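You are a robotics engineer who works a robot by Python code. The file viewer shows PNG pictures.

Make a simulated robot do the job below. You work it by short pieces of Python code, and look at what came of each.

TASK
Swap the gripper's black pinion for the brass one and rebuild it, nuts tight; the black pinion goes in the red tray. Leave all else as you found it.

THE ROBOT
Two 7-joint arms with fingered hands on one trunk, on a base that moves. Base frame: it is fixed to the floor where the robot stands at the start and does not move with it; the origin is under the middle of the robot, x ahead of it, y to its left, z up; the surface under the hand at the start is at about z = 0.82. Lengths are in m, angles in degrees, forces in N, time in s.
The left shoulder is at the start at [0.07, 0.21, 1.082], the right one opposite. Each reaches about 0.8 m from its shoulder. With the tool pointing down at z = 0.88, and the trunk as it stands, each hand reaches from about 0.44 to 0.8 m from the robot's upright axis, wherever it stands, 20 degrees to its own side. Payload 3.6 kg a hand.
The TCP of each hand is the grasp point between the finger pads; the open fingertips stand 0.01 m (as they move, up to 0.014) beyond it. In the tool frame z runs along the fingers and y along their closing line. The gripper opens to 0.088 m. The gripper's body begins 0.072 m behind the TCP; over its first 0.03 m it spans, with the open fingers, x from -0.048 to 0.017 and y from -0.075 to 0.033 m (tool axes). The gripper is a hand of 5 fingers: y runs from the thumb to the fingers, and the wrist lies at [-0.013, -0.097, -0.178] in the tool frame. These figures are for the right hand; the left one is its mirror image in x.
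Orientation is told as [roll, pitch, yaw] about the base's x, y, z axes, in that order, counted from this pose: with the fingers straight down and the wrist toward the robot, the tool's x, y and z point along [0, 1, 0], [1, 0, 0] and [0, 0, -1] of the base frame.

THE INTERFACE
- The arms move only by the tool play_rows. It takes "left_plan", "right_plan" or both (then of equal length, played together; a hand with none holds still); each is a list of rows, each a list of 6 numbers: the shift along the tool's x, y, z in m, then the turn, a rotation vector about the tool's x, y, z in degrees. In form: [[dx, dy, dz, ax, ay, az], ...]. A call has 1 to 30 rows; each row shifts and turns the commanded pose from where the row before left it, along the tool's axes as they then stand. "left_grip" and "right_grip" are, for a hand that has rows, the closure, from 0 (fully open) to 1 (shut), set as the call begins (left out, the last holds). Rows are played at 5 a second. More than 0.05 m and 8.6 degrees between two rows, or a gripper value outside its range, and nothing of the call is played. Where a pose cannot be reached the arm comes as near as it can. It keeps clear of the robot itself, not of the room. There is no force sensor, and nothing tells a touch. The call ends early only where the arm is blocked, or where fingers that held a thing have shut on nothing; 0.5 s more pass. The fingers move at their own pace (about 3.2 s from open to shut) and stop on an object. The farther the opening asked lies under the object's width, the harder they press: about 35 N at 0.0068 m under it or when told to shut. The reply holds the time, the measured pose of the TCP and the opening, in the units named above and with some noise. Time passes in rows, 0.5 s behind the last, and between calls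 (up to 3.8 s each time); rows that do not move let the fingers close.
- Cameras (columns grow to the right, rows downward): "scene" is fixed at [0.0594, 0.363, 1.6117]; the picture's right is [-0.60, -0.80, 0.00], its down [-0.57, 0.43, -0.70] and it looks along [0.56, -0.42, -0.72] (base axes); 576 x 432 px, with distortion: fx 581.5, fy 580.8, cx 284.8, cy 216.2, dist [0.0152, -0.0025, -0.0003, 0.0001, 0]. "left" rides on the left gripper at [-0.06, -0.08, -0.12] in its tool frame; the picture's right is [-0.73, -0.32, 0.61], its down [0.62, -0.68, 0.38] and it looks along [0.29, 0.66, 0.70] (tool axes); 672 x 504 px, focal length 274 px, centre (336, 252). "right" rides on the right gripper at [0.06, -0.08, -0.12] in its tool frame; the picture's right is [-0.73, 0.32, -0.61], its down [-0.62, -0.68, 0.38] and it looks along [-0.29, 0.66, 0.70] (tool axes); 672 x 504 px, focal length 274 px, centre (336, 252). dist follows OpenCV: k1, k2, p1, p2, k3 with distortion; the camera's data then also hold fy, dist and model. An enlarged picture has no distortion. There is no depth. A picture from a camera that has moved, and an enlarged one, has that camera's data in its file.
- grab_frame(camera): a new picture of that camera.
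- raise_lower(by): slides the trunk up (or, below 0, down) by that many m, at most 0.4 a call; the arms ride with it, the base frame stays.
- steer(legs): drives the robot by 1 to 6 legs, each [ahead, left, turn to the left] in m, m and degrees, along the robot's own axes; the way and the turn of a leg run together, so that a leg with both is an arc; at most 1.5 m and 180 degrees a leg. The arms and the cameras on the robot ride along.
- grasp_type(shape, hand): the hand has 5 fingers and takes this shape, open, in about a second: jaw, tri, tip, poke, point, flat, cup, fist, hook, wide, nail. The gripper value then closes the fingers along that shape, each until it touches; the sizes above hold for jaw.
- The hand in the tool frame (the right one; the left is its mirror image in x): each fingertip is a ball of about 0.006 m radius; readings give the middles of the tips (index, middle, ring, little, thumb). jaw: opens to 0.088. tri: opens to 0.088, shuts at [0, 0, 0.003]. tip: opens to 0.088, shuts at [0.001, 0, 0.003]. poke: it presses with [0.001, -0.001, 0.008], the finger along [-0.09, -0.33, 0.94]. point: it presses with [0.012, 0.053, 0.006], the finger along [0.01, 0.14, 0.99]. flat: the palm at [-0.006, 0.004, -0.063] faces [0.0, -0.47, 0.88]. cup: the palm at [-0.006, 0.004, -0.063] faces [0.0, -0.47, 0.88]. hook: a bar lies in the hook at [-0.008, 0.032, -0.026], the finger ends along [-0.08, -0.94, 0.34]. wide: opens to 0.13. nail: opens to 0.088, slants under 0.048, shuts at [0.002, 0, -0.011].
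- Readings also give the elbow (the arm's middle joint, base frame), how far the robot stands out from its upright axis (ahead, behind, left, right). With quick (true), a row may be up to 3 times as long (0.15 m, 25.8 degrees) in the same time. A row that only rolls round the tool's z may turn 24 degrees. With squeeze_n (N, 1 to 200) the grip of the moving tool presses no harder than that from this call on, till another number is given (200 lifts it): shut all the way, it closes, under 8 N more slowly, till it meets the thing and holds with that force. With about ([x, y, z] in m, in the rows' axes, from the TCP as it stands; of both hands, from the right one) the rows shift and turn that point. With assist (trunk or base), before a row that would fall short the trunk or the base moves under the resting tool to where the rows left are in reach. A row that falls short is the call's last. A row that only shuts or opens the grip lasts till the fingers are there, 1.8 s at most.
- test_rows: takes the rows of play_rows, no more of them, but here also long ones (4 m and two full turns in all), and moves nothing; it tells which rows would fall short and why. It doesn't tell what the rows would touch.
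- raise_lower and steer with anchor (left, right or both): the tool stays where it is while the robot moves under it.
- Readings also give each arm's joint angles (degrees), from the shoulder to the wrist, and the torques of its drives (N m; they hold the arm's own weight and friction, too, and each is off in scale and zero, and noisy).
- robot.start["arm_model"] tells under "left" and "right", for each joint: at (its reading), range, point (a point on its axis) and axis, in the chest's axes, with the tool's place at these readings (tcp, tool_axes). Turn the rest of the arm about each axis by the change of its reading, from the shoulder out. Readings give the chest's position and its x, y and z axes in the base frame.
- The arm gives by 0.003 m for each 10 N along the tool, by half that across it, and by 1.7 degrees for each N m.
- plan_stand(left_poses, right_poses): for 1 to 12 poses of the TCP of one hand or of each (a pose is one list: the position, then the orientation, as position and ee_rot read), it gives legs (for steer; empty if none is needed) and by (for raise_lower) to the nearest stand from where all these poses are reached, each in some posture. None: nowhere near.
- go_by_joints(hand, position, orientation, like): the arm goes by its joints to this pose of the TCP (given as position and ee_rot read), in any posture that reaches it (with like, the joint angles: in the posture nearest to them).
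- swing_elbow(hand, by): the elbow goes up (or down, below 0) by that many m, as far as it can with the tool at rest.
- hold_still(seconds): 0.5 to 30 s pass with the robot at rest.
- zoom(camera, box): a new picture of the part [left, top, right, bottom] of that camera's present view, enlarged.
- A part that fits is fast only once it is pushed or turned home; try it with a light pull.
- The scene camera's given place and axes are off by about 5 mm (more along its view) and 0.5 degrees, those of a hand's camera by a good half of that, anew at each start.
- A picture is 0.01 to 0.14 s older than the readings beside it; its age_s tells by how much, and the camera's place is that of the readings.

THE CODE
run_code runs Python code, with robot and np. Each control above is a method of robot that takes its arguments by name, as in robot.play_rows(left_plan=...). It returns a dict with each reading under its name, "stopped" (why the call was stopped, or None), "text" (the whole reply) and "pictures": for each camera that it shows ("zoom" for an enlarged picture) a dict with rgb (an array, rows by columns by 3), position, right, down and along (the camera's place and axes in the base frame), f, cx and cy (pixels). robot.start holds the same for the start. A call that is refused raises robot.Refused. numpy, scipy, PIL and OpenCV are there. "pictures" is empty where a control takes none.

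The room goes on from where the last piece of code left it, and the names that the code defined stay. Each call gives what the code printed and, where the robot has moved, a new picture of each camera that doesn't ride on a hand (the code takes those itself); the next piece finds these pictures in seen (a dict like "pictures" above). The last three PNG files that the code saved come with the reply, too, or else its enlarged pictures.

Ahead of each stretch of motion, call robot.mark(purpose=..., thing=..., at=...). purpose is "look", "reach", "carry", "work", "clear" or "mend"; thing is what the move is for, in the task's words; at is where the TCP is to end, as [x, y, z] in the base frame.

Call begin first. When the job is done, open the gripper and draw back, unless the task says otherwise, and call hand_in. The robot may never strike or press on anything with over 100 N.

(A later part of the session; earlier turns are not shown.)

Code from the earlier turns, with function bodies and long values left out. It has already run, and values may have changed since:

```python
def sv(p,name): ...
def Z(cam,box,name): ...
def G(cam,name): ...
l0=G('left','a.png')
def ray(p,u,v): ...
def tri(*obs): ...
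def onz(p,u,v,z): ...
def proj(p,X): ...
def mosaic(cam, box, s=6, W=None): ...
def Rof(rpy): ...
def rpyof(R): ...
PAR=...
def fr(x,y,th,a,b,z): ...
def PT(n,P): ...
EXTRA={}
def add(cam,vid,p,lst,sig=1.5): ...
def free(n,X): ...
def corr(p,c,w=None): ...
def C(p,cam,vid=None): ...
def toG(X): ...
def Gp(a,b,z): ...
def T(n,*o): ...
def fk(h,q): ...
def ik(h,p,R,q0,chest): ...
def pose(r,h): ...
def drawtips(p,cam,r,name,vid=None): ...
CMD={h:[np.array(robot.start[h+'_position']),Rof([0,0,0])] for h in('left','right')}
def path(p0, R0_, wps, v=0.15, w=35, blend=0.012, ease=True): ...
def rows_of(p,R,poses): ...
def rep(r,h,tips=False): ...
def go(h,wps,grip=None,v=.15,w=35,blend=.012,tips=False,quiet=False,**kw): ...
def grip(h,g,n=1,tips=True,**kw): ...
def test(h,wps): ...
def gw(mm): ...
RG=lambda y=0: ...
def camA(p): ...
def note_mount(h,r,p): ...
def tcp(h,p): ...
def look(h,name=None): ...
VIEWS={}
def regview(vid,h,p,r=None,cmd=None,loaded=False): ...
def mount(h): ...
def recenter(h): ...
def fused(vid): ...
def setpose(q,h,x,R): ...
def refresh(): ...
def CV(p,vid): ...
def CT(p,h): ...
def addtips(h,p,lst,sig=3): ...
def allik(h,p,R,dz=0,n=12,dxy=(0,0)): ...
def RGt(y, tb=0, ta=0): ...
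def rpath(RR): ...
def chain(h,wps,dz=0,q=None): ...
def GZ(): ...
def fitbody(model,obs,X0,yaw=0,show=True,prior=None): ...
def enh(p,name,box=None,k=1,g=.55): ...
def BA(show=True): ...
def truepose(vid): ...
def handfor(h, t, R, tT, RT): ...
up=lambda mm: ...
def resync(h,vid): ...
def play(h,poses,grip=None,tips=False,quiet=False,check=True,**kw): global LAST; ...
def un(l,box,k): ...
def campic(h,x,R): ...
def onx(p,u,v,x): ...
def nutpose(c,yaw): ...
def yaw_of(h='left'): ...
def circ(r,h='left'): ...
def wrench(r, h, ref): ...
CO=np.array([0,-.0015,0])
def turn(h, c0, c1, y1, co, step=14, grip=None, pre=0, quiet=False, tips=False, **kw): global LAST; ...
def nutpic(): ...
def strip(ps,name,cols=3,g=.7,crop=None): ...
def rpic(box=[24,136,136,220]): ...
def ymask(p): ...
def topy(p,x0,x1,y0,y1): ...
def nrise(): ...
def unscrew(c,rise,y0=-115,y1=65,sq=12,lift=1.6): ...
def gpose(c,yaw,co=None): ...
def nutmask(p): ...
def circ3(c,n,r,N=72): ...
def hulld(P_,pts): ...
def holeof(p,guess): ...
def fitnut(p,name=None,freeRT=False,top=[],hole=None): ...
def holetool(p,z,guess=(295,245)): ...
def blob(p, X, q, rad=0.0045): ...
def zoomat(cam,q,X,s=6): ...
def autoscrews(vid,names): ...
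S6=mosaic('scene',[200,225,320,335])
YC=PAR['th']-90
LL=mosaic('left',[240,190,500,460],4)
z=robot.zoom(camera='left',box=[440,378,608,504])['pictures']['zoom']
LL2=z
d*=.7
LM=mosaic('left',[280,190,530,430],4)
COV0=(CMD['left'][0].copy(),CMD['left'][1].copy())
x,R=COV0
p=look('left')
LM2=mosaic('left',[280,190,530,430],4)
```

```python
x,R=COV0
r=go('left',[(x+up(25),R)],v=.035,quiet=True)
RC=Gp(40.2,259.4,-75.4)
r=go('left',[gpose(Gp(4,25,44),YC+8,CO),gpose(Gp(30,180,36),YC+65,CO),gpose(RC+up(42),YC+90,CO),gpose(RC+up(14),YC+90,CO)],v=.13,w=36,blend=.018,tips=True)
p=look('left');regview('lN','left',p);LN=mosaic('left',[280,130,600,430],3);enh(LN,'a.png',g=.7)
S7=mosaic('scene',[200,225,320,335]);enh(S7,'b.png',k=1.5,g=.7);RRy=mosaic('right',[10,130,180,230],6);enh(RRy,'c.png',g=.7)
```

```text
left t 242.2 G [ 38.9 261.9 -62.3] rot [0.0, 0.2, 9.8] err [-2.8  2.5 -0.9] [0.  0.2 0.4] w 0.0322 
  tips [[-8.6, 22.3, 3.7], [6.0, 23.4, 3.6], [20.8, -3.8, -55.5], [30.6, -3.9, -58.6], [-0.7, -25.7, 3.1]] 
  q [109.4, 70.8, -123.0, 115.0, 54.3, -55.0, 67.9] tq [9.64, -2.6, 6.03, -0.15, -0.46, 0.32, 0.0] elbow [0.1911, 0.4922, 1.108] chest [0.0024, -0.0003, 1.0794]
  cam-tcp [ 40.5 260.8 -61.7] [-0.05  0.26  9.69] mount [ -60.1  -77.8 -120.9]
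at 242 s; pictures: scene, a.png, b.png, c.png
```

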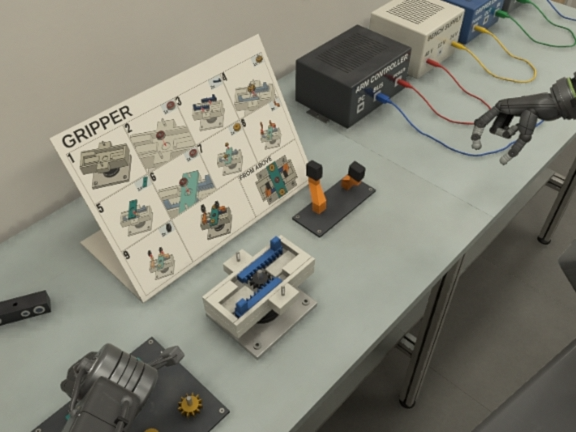

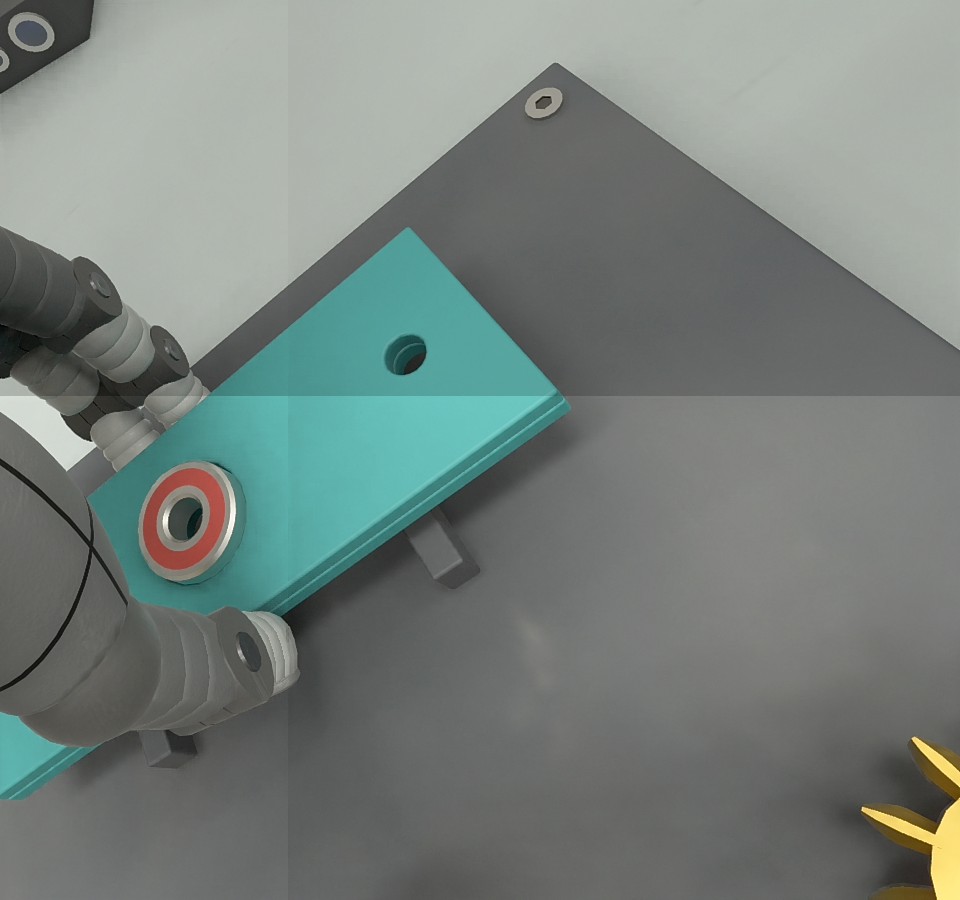

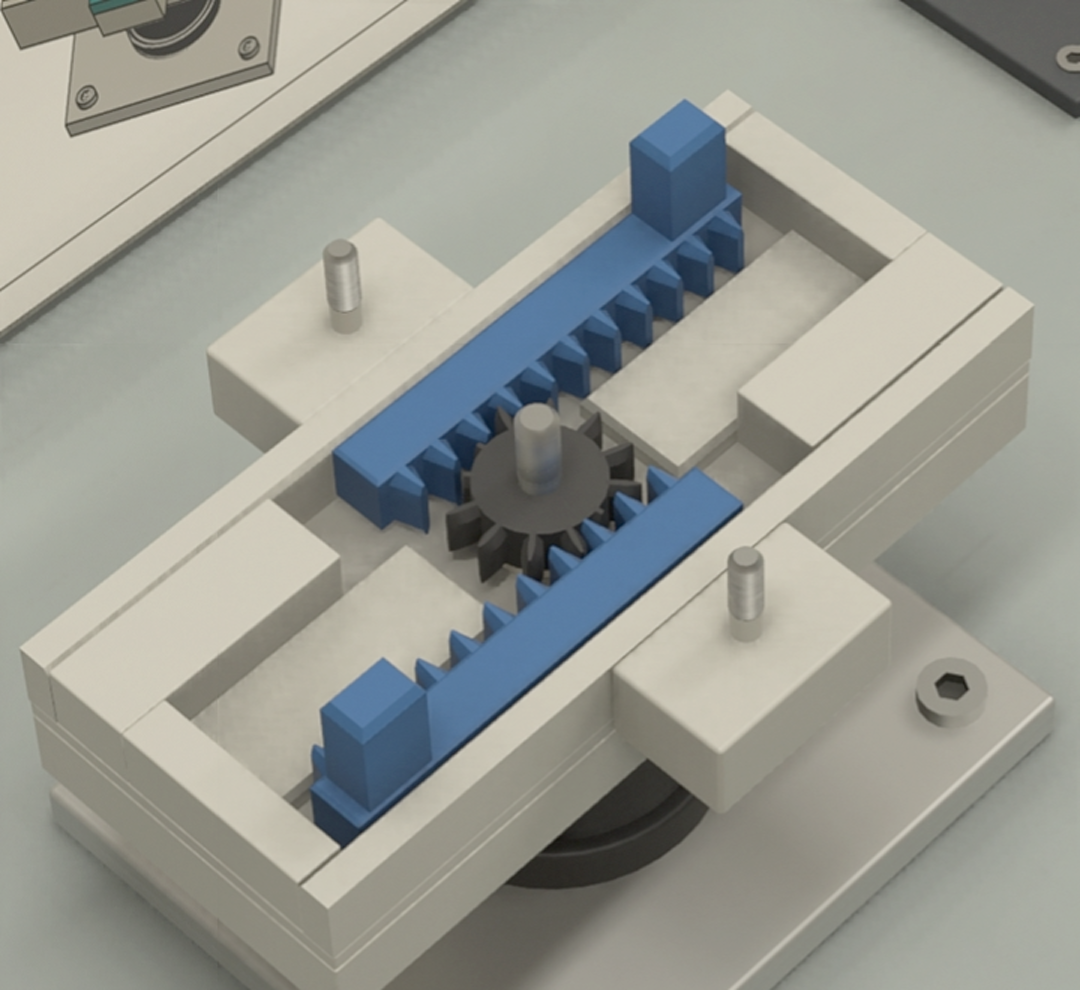

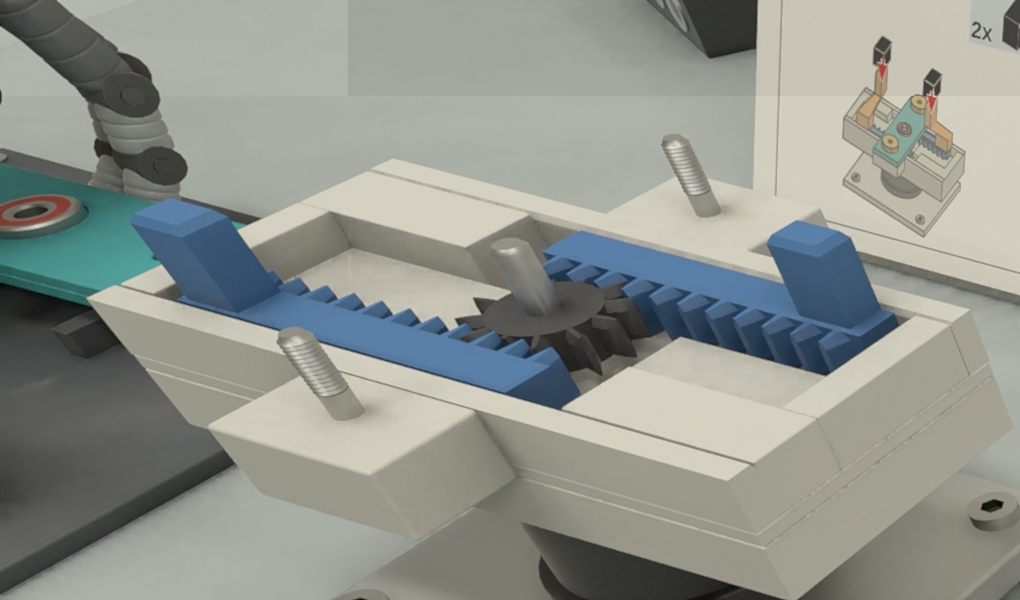

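```python
x,R=CMD['left']
r=go('left',[(x-up(6.6)+GZ()@[.001,-.001,0],R)],v=.025)
COVP=(CMD['left'][0].copy(),CMD['left'][1].copy())
robot.mark(purpose='clear',thing="gripper's cover",at=(x+up(20)).tolist())
r=grip('left',gw(55),1,tips=False)
p=look('left','c.png');regview('lO','left',p);LO=mosaic('left',[280,130,600,430],3);enh(LO,'a.png',g=.7);pO=p
robot.mark(purpose='reach',thing='black pinion',at=Gp(0,0,10).tolist())
x,R=CMD['left']
r=go('left',[(x+up(18),R)],v=.1,quiet=True)
r=go('left',[gpose(Gp(30,190,25),YC+65,CO),gpose(Gp(3,20,52),YC+5,CO),gpose(Gp(0,0,28),YC,CO)],grip=gw(24),v=.18,w=40,blend=.015,tips=True)
p=look('left');regview('lP','left',p);LP=mosaic('left',[290,190,510,440],5);enh(LP,'b.png',g=.65)
```

```text
left t 243.6 G [ 41.8 259.4 -68.3] rot [0.0, 0.2, 9.8] err [-0.9  1.  -0.3] [0.  0.2 0.4] w 0.0322 
left t 245.2 G [ 41.8 259.3 -68.6] rot [0.0, 0.2, 9.8] err [-0.9  0.9 -0.6] [0.  0.2 0.4] w 0.0568 
  cam-tcp [ 42.  259.3 -67.1] [-0.01  0.23  9.67] mount [ -59.   -79.2 -121.8]
left t 249.4 G [-0.9 -2.6 26.7] rot [0.0, 0.0, -80.0] err [-0.9 -1.1 -1.3] [0.  0.  0.6] w 0.0235 
  tips [[-6.8, 18.1, 2.7], [7.0, 17.9, 3.9], [20.8, -5.3, -45.9], [31.2, -7.0, -52.4], [-0.1, -19.0, 3.1]] 
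  q [102.3, 38.6, -101.0, 94.6, 118.0, -53.1, -32.1] tq [14.09, -1.12, 6.63, -1.12, 0.35, 0.38, 0.0] elbow [0.3224, 0.3813, 1.1304] chest [0.0019, -0.0015, 1.0802]
  cam-tcp [ 0.2 -3.2 26.7] [-3.000e-02 -1.000e-01 -7.997e+01] mount [ -58.   -79.  -120.2]
at 249 s; pictures: scene, c.png, a.png, b.png
```

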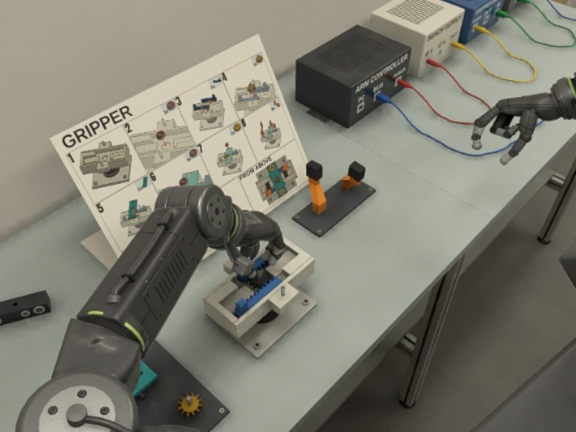

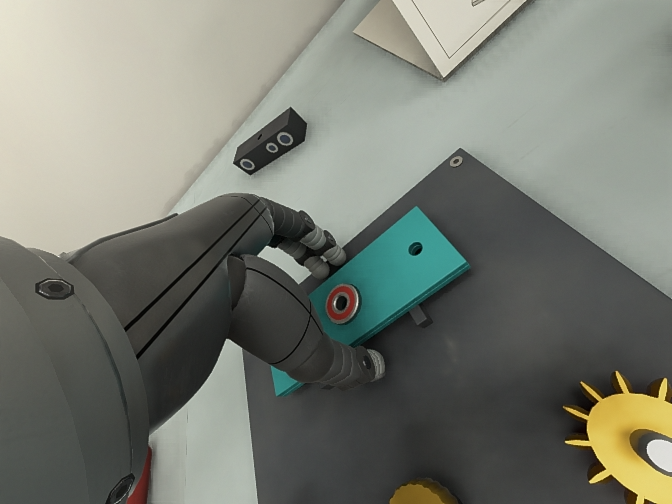

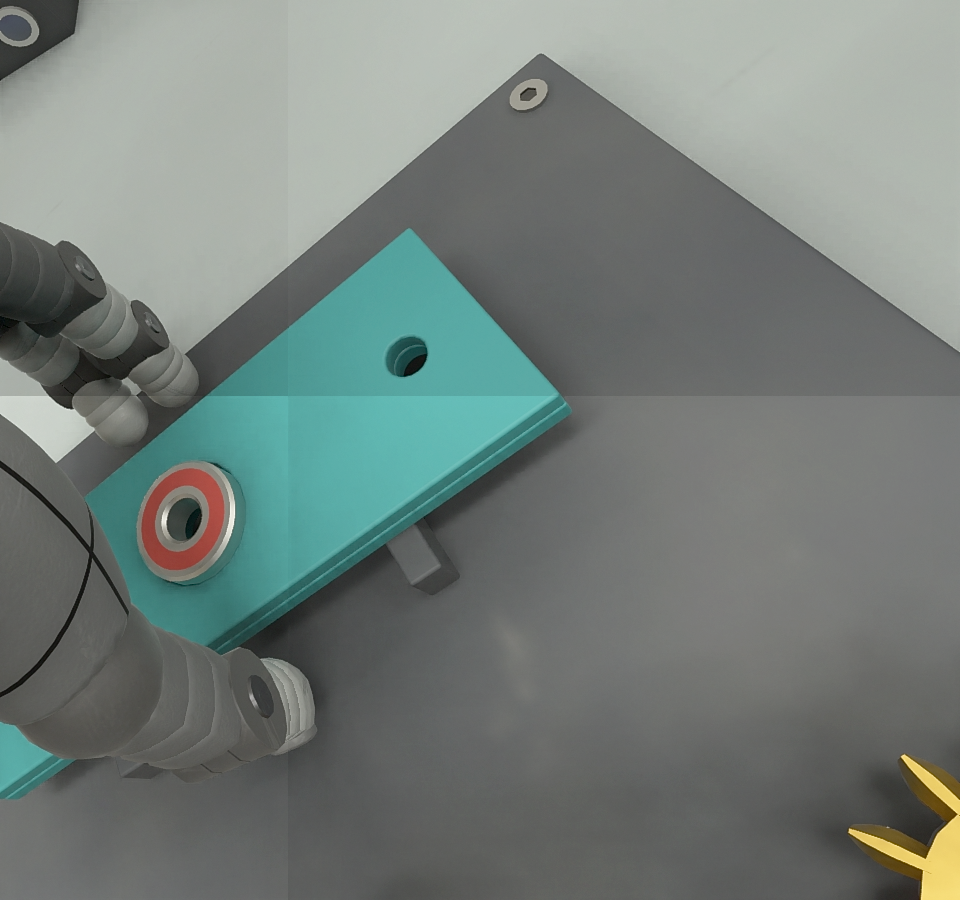

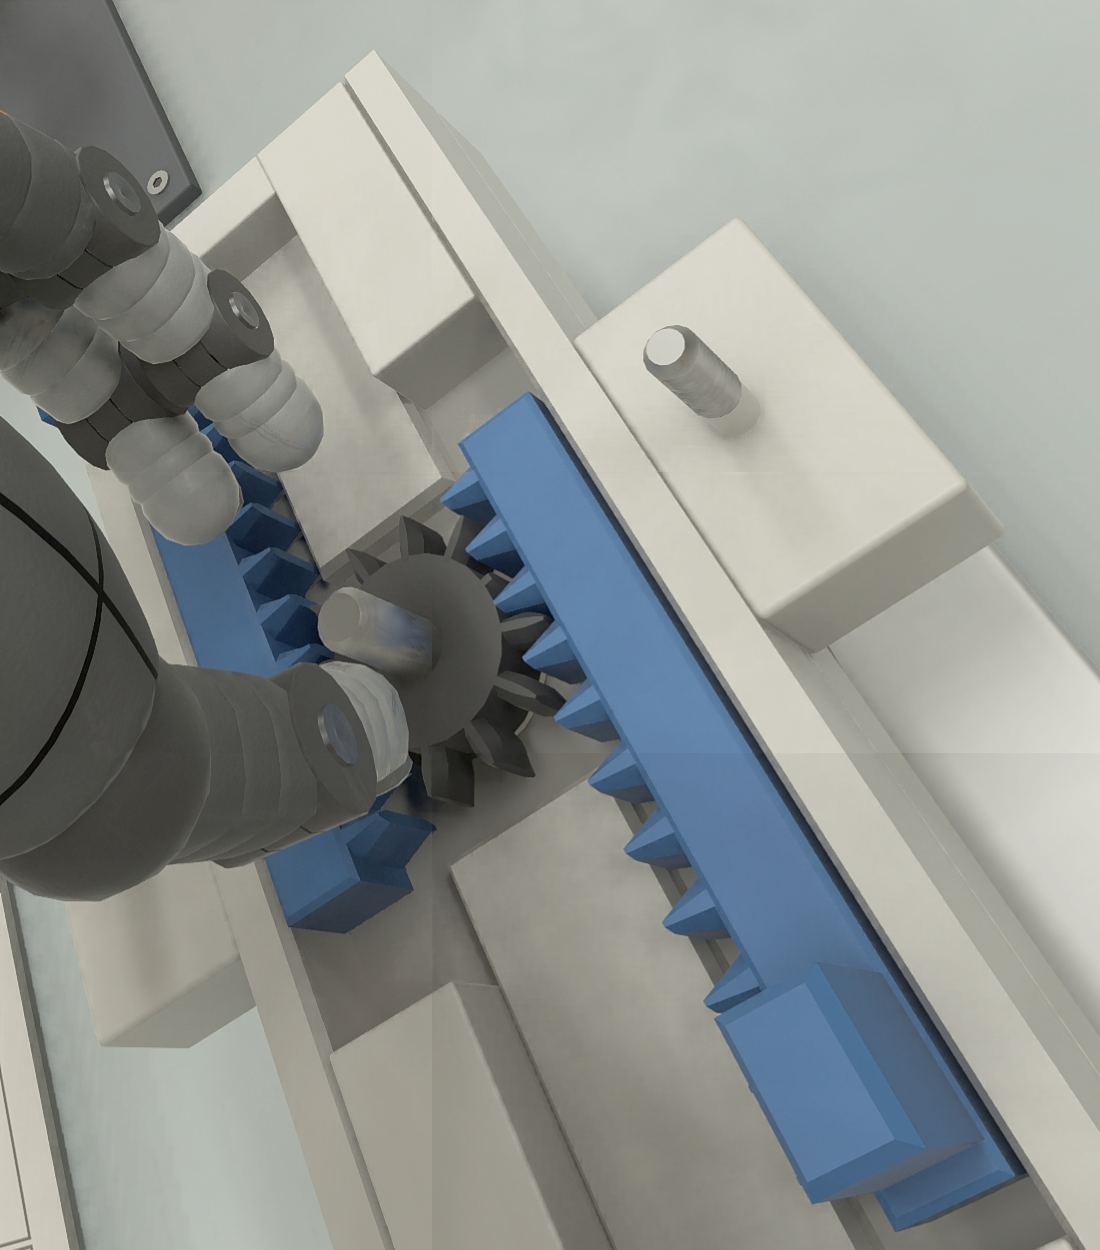

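```python
add('left','lP',LP,[(('stud',-1,0),665,347),(('body',-1,-1),374,50),(('rs',-1,1),157,182)],1.3)
add('left','lL',LL2,[(('body',-1,1),390,306)],1.5)
BA(False);x,R=truepose('lP');d=x-CMD['left'][0];print(toG(x),rpyof(R).round(2));lp=CV(LP,'lP');s7=C(S7,'scene')
T('shaft top',(lp,340,616),(s7,537/1.5,417/1.5))
sh=onz(lp,340,616,PAR['zsh']);print(toG(sh))
tg=np.r_[sh[:2],PAR['zb']+.0115]
r=go('left',[gpose(tg-d,YC,np.array([0,-.001,0]))],v=.04)
r=grip('left',1,1,squeeze_n=9)
p=look('left');regview('lQ','left',p,loaded=True);LQ=mosaic('left',[280,230,420,370],6);enh(LQ,'a.png',g=.65);enh(rpic([40,130,152,214]),'b.png',g=.7)
```

```text
[ 0.5 -2.3 27.1] [-1.000e-02 -1.000e-02 -7.997e+01]
shaft top [-1.2  1.6 17.7] [0.5189 0.0645 0.9265] [0.0, 0.0]
[-0.3  0.4 15.5]
left t 250.6 G [-0.9  0.1 11.2] rot [-0.1, 0.0, -80.0] err [-0.1  0.  -1.1] [-0.1  0.   0.6] w 0.0235 
left t 252.7 G [-0.8  0.2 11.2] rot [-0.1, 0.0, -80.0] err [ 0.   0.1 -1.1] [-0.1  0.   0.6] w 0.0 
  tips [[-9.1, 7.8, 2.9], [8.0, -0.1, 1.9], [21.2, -6.1, -50.2], [30.2, -7.4, -56.2], [-0.4, -4.7, 1.1]] 
  q [100.6, 39.1, -101.3, 95.0, 116.8, -52.0, -32.6] tq [13.85, -1.17, 6.06, -0.59, 0.31, 0.61, 0.03] elbow [0.3225, 0.381, 1.1222] chest [0.0018, -0.0012, 1.0802]
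  cam-tcp [ 1.   0.2 12.6] [ -0.12   0.12 -79.94] mount [ -57.3  -79.1 -121.9]
at 253 s; pictures: scene, a.png, b.png
```

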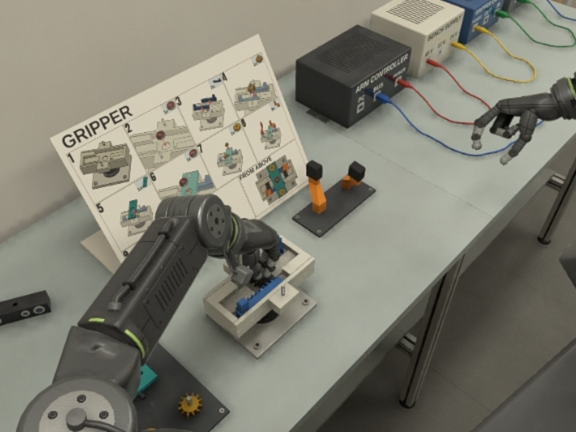

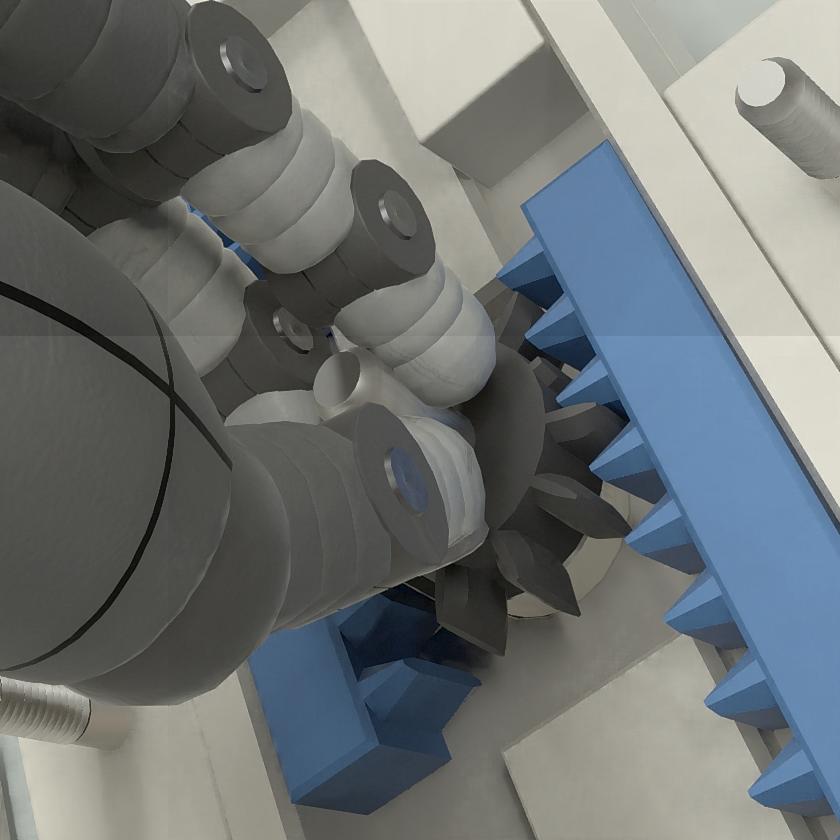

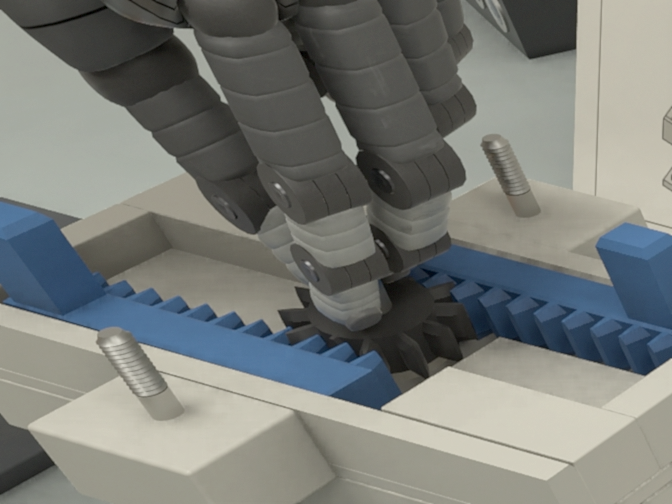

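```python
robot.mark(purpose='mend',thing='black pinion',at=tg.tolist())
r=grip('left',gw(22),1,tips=False)
x,R=CMD['left'];r=go('left',[(x+up(20),R)],v=.08,quiet=True)
LAST=robot.grasp_type(shape='tip',hand='left');rep(LAST,'left',True)
r=play('left',[(x+up(20-k*.5),R) for k in range(1,11)],grip=gw(20),tips=True)
p=look('left');regview('lR','left',p);LR=mosaic('left',[290,190,510,440],5);enh(LR,'a.png',g=.65);enh(rpic([40,130,152,214]),'b.png',g=.7)
```

```text
left t 254.0 G [-0.7 -0.5 10.7] rot [-0.1, 0.0, -80.0] err [ 0.1 -0.6 -1.6] [-0.1  0.   0.6] w 0.0219 
left t 255.9 G [-0.6 -0.6 31.5] rot [-0.1, 0.0, -80.0] err [ 0.2 -0.7 -0.8] [-0.1  0.   0.6] w 0.0833 
  tips [[-0.6, 49.9, 2.1], [8.0, -2.8, -38.3], [20.6, -6.5, -46.4], [31.0, -6.9, -52.0], [0.0, -50.8, 2.6]] 
  q [102.1, 39.1, -99.9, 94.8, 117.7, -54.2, -31.9] tq [14.21, -0.52, 6.35, -0.87, 0.26, 0.44, 0.04] elbow [0.3212, 0.3824, 1.131] chest [0.002, -0.0015, 1.0802]
left t 259.4 G [ 1.   0.3 27.2] rot [-0.1, 0.0, -80.0] err [ 1.8  0.2 -0.1] [-0.1  0.   0.6] w 0.0188 
  tips [[0.2, 16.3, 2.9], [7.3, -3.1, -39.7], [20.6, -6.5, -46.4], [31.0, -6.9, -52.0], [-1.1, -16.4, 3.0]] 
  q [101.6, 39.3, -100.0, 94.9, 117.4, -53.9, -32.0] tq [13.81, -1.14, 6.19, -1.25, 0.23, 0.48, 0.03] elbow [0.3202, 0.3838, 1.1259] chest [0.002, -0.0015, 1.0802]
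  cam-tcp [ 0.7 -0.1 27.2] [-5.000e-02  6.000e-02 -7.999e+01] mount [ -59.4  -78.9 -120.4]
at 259 s; pictures: scene, a.png, b.png
```

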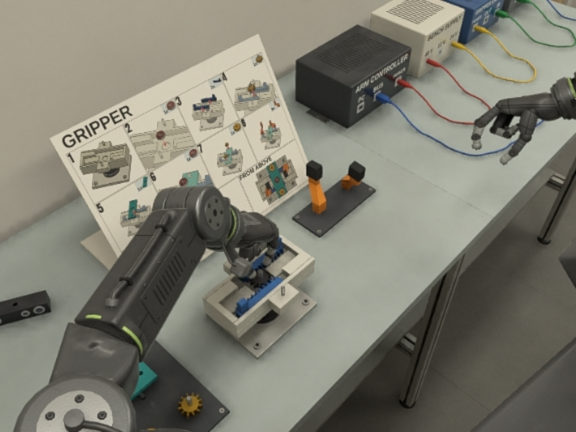

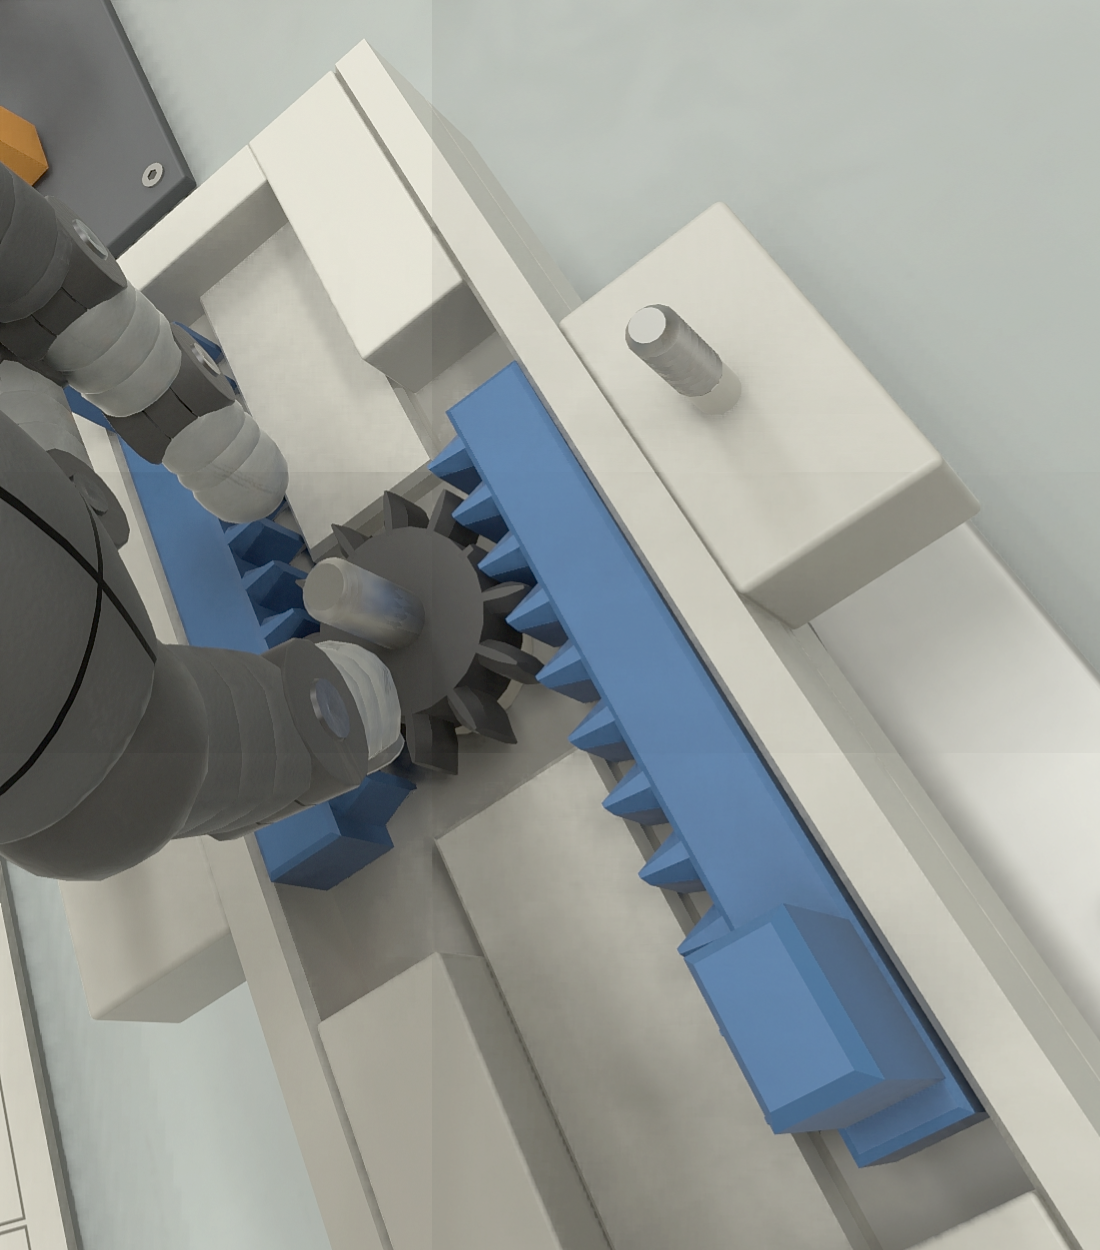

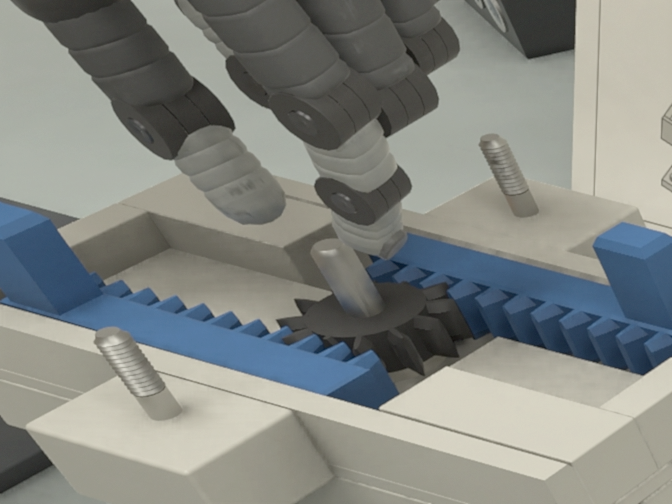

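```python
add('left','lR',LR,[(('stud',-1,0),647,325),(('body',-1,-1),364,39),(('rs',-1,1),152,174)],1.3)
BA(False);x,R=truepose('lR');d=x-CMD['left'][0];print(toG(x),rpyof(R).round(2));lp=CV(LR,'lR')
sh=onz(lp,325,585,PAR['zsh']);print(toG(sh))
o,dd=ray(CT(LR,'left'),239,473);print('index ball',((o+dd*(.003-o[2])/dd[2])*1000).round(1))
CP=np.array([-.0005,0,0]);tg=np.r_[sh[:2],PAR['zb']+.011]
r=go('left',[gpose(tg-d,YC,CP)],v=.04)
r=grip('left',1,1,squeeze_n=9)
p=look('left');regview('lS','left',p,loaded=True);LQ=mosaic('left',[280,230,420,370],6);enh(LQ,'a.png',g=.65);enh(rpic([40,130,152,214]),'b.png',g=.7)
```

```text
[ 0.4  0.8 26.8] [-6.000e-02  6.000e-02 -7.999e+01]
[-0.3 -0.8 15.5]
index ball [-0.2 16.   3. ]
left t 260.5 G [-1.2 -2.8 10.3] rot [-0.1, 0.0, -80.0] err [-0.3 -1.4 -1.1] [-0.1  0.   0.6] w 0.0188 
left t 262.1 G [-1.3 -2.3 10.6] rot [-0.1, 0.0, -80.0] err [-0.4 -0.9 -0.8] [-0.1  0.   0.6] w 0.0032 
  tips [[-0.9, 8.2, 3.2], [7.1, -2.7, -45.6], [20.8, -6.1, -51.6], [29.9, -6.2, -55.4], [-0.2, -7.2, 3.2]] 
  q [100.7, 38.9, -101.8, 95.0, 116.9, -51.6, -32.6] tq [14.11, -1.42, 6.42, -0.79, 0.31, 0.61, 0.05] elbow [0.3219, 0.3816, 1.1239] chest [0.0028, -0.001, 1.081]
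  cam-tcp [ 0.  -1.1 10.7] [ -0.19   0.09 -80.04] mount [ -57.4  -80.6 -120.7]
at 262 s; pictures: scene, a.png, b.png
```

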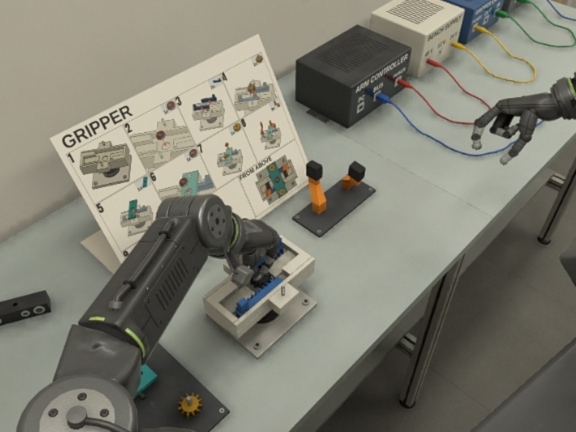

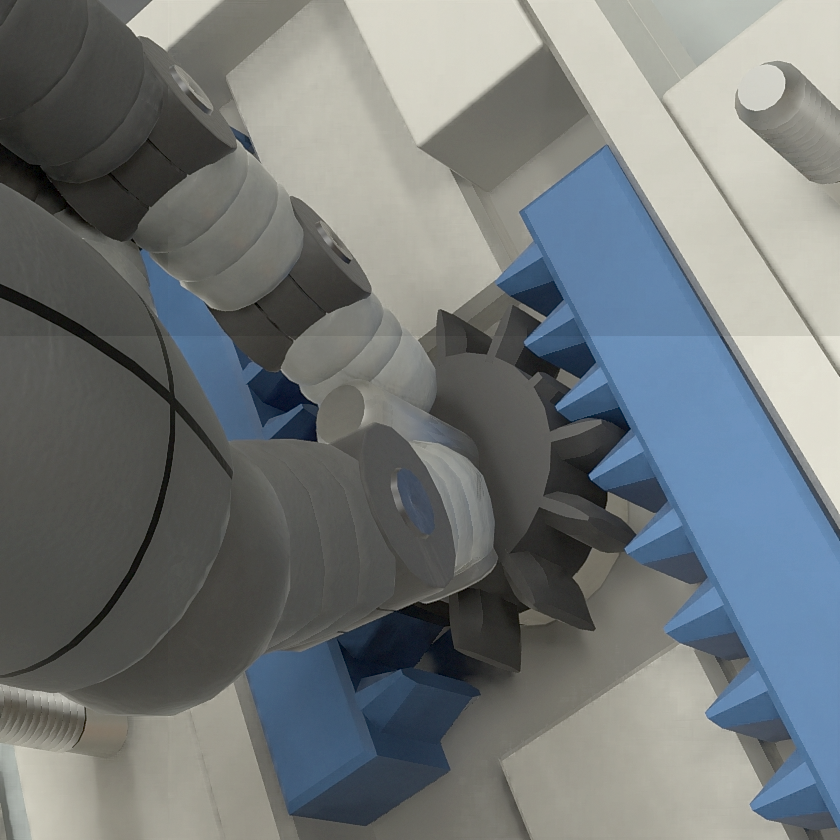

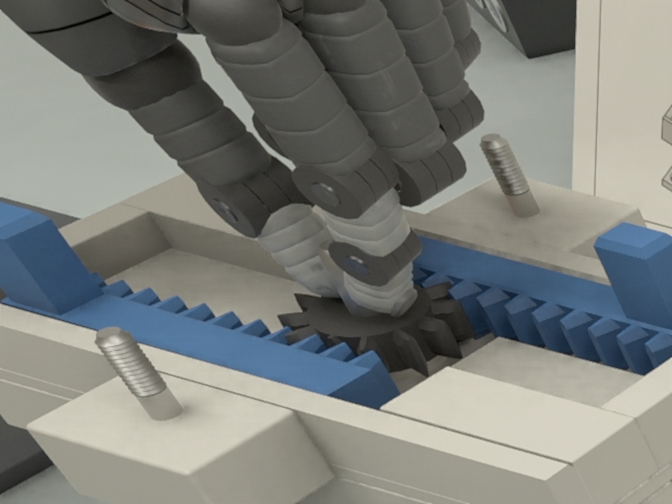

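```python
robot.mark(purpose='carry',thing='black pinion',at=[.43,.63,.85])
x,R=CMD['left'];PIN0=(x.copy(),R.copy())
r=go('left',[(x+up(18),R)],v=.025,quiet=True);a1=rpic([40,130,152,214])
r=go('left',[(x+up(42),R)],v=.06,tips=True)
p=look('left');regview('lT','left',p);LT=mosaic('left',[290,200,510,440],5);enh(LT,'a.png',g=.65);a2=rpic([30,110,142,194]);strip([a1,a2],'b.png',2)
q=CV(l0,'l0');qi=CV(VIEWS['lI']['cam'],'lI')
for z in(.84,):
    print([onz(q,u,v,z)[:2].tolist() for u,v in[(238,483),(292,433),(312,503),(240,503)]],[onz(qi,u,v,z)[:2].tolist() for u,v in[(199,395),(206,455),(160,503)]])
```

```text
left t 264.5 G [-0.7 -1.7 51.7] rot [-0.1, 0.0, -80.0] err [ 0.2 -0.3 -1.7] [-0.1  0.   0.6] w 0.0032 
  tips [[-0.9, 8.2, 3.2], [7.0, -2.2, -49.3], [20.2, -3.7, -55.0], [31.5, -5.3, -58.6], [-0.2, -7.2, 3.2]] 
  q [103.8, 38.8, -98.7, 94.1, 118.9, -56.3, -31.3] tq [14.81, -1.2, 6.59, -1.39, 0.38, 0.37, 0.05] elbow [0.3221, 0.3808, 1.1396] chest [0.0029, -0.0012, 1.0809]
  cam-tcp [ 0.6 -1.9 52.3] [-1.000e-01  6.000e-02 -7.993e+01] mount [ -57.8  -79.  -121.1]
[[0.4795, 0.7002], [0.4989, 0.5726], [0.4177, 0.5622], [0.4553, 0.6988]] [[0.4574, 0.5726], [0.4062, 0.5628], [0.3945, 0.6294]]
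at 265 s; pictures: scene, a.png, b.png
```

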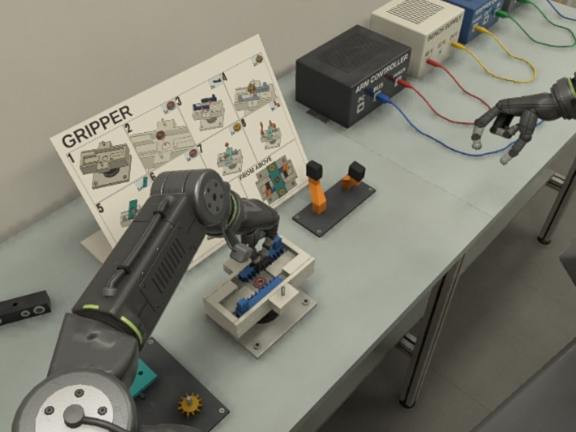

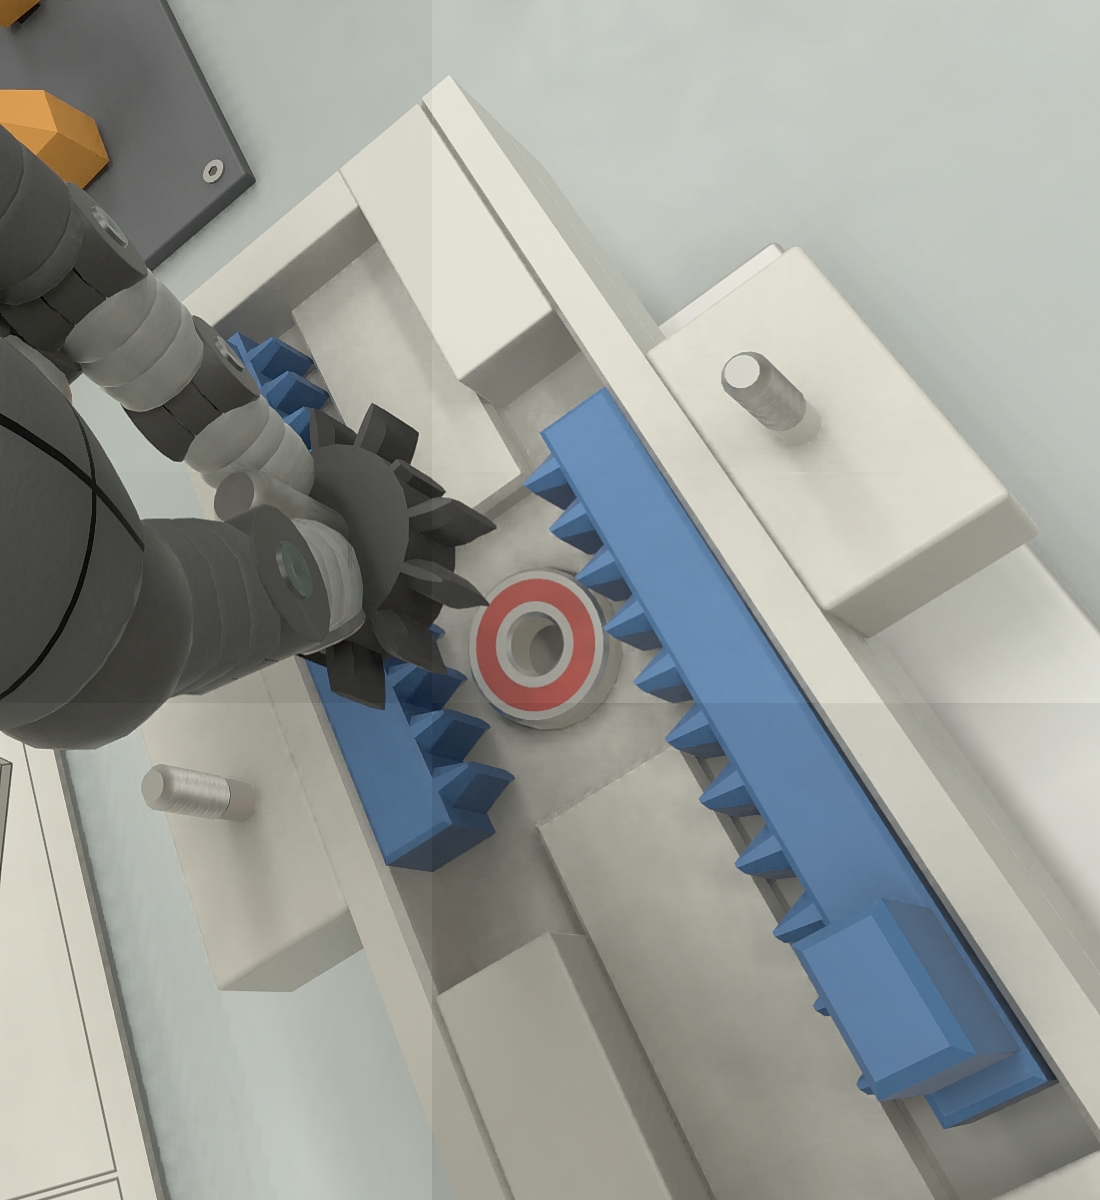

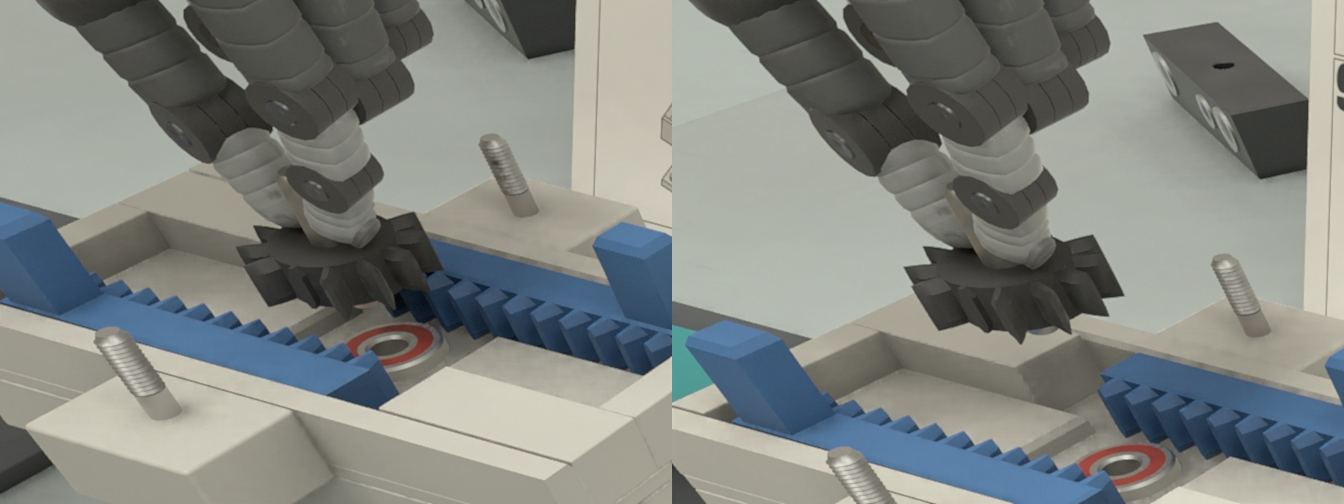

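```python
TR=np.array([.443,.63,.824])
r=go('left',[gpose(Gp(-5,120,62),-55,CP),gpose(Gp(5,400,55),0,CP),gpose(TR+up(90),20,CP),gpose(TR+up(52),20,CP)],v=.2,w=36,blend=.025,tips=True)
p=look('left','a.png');regview('lU','left',p);LU=mosaic('left',[250,180,560,460],3);enh(LU,'b.png',g=.8)
S8=mosaic('scene',[200,225,320,335]);enh(S8,'c.png',k=1.5,g=.7)
```

```text
left t 268.6 G [ 13.2 572.4 -33.9] rot [0.1, 0.2, 20.4] err [-2.8  0.  -1. ] [0.1 0.2 0.4] w 0.0032 
  tips [[-0.9, 8.2, 3.2], [7.0, -2.2, -49.3], [20.2, -3.7, -55.0], [31.5, -5.3, -58.6], [-0.2, -7.2, 3.2]] 
  q [112.5, 96.8, -114.1, 84.0, 81.3, -51.6, 10.5] tq [4.65, -4.95, 6.19, 0.47, -0.1, 0.56, 0.07] elbow [0.0656, 0.5181, 1.0668] chest [0.0018, -0.0002, 1.0802]
  cam-tcp [ 13.7 572.6 -33.4] [ 0.05  0.13 20.4 ] mount [ -58.7  -79.  -120.8]
at 269 s; pictures: scene, a.png, b.png, c.png
```

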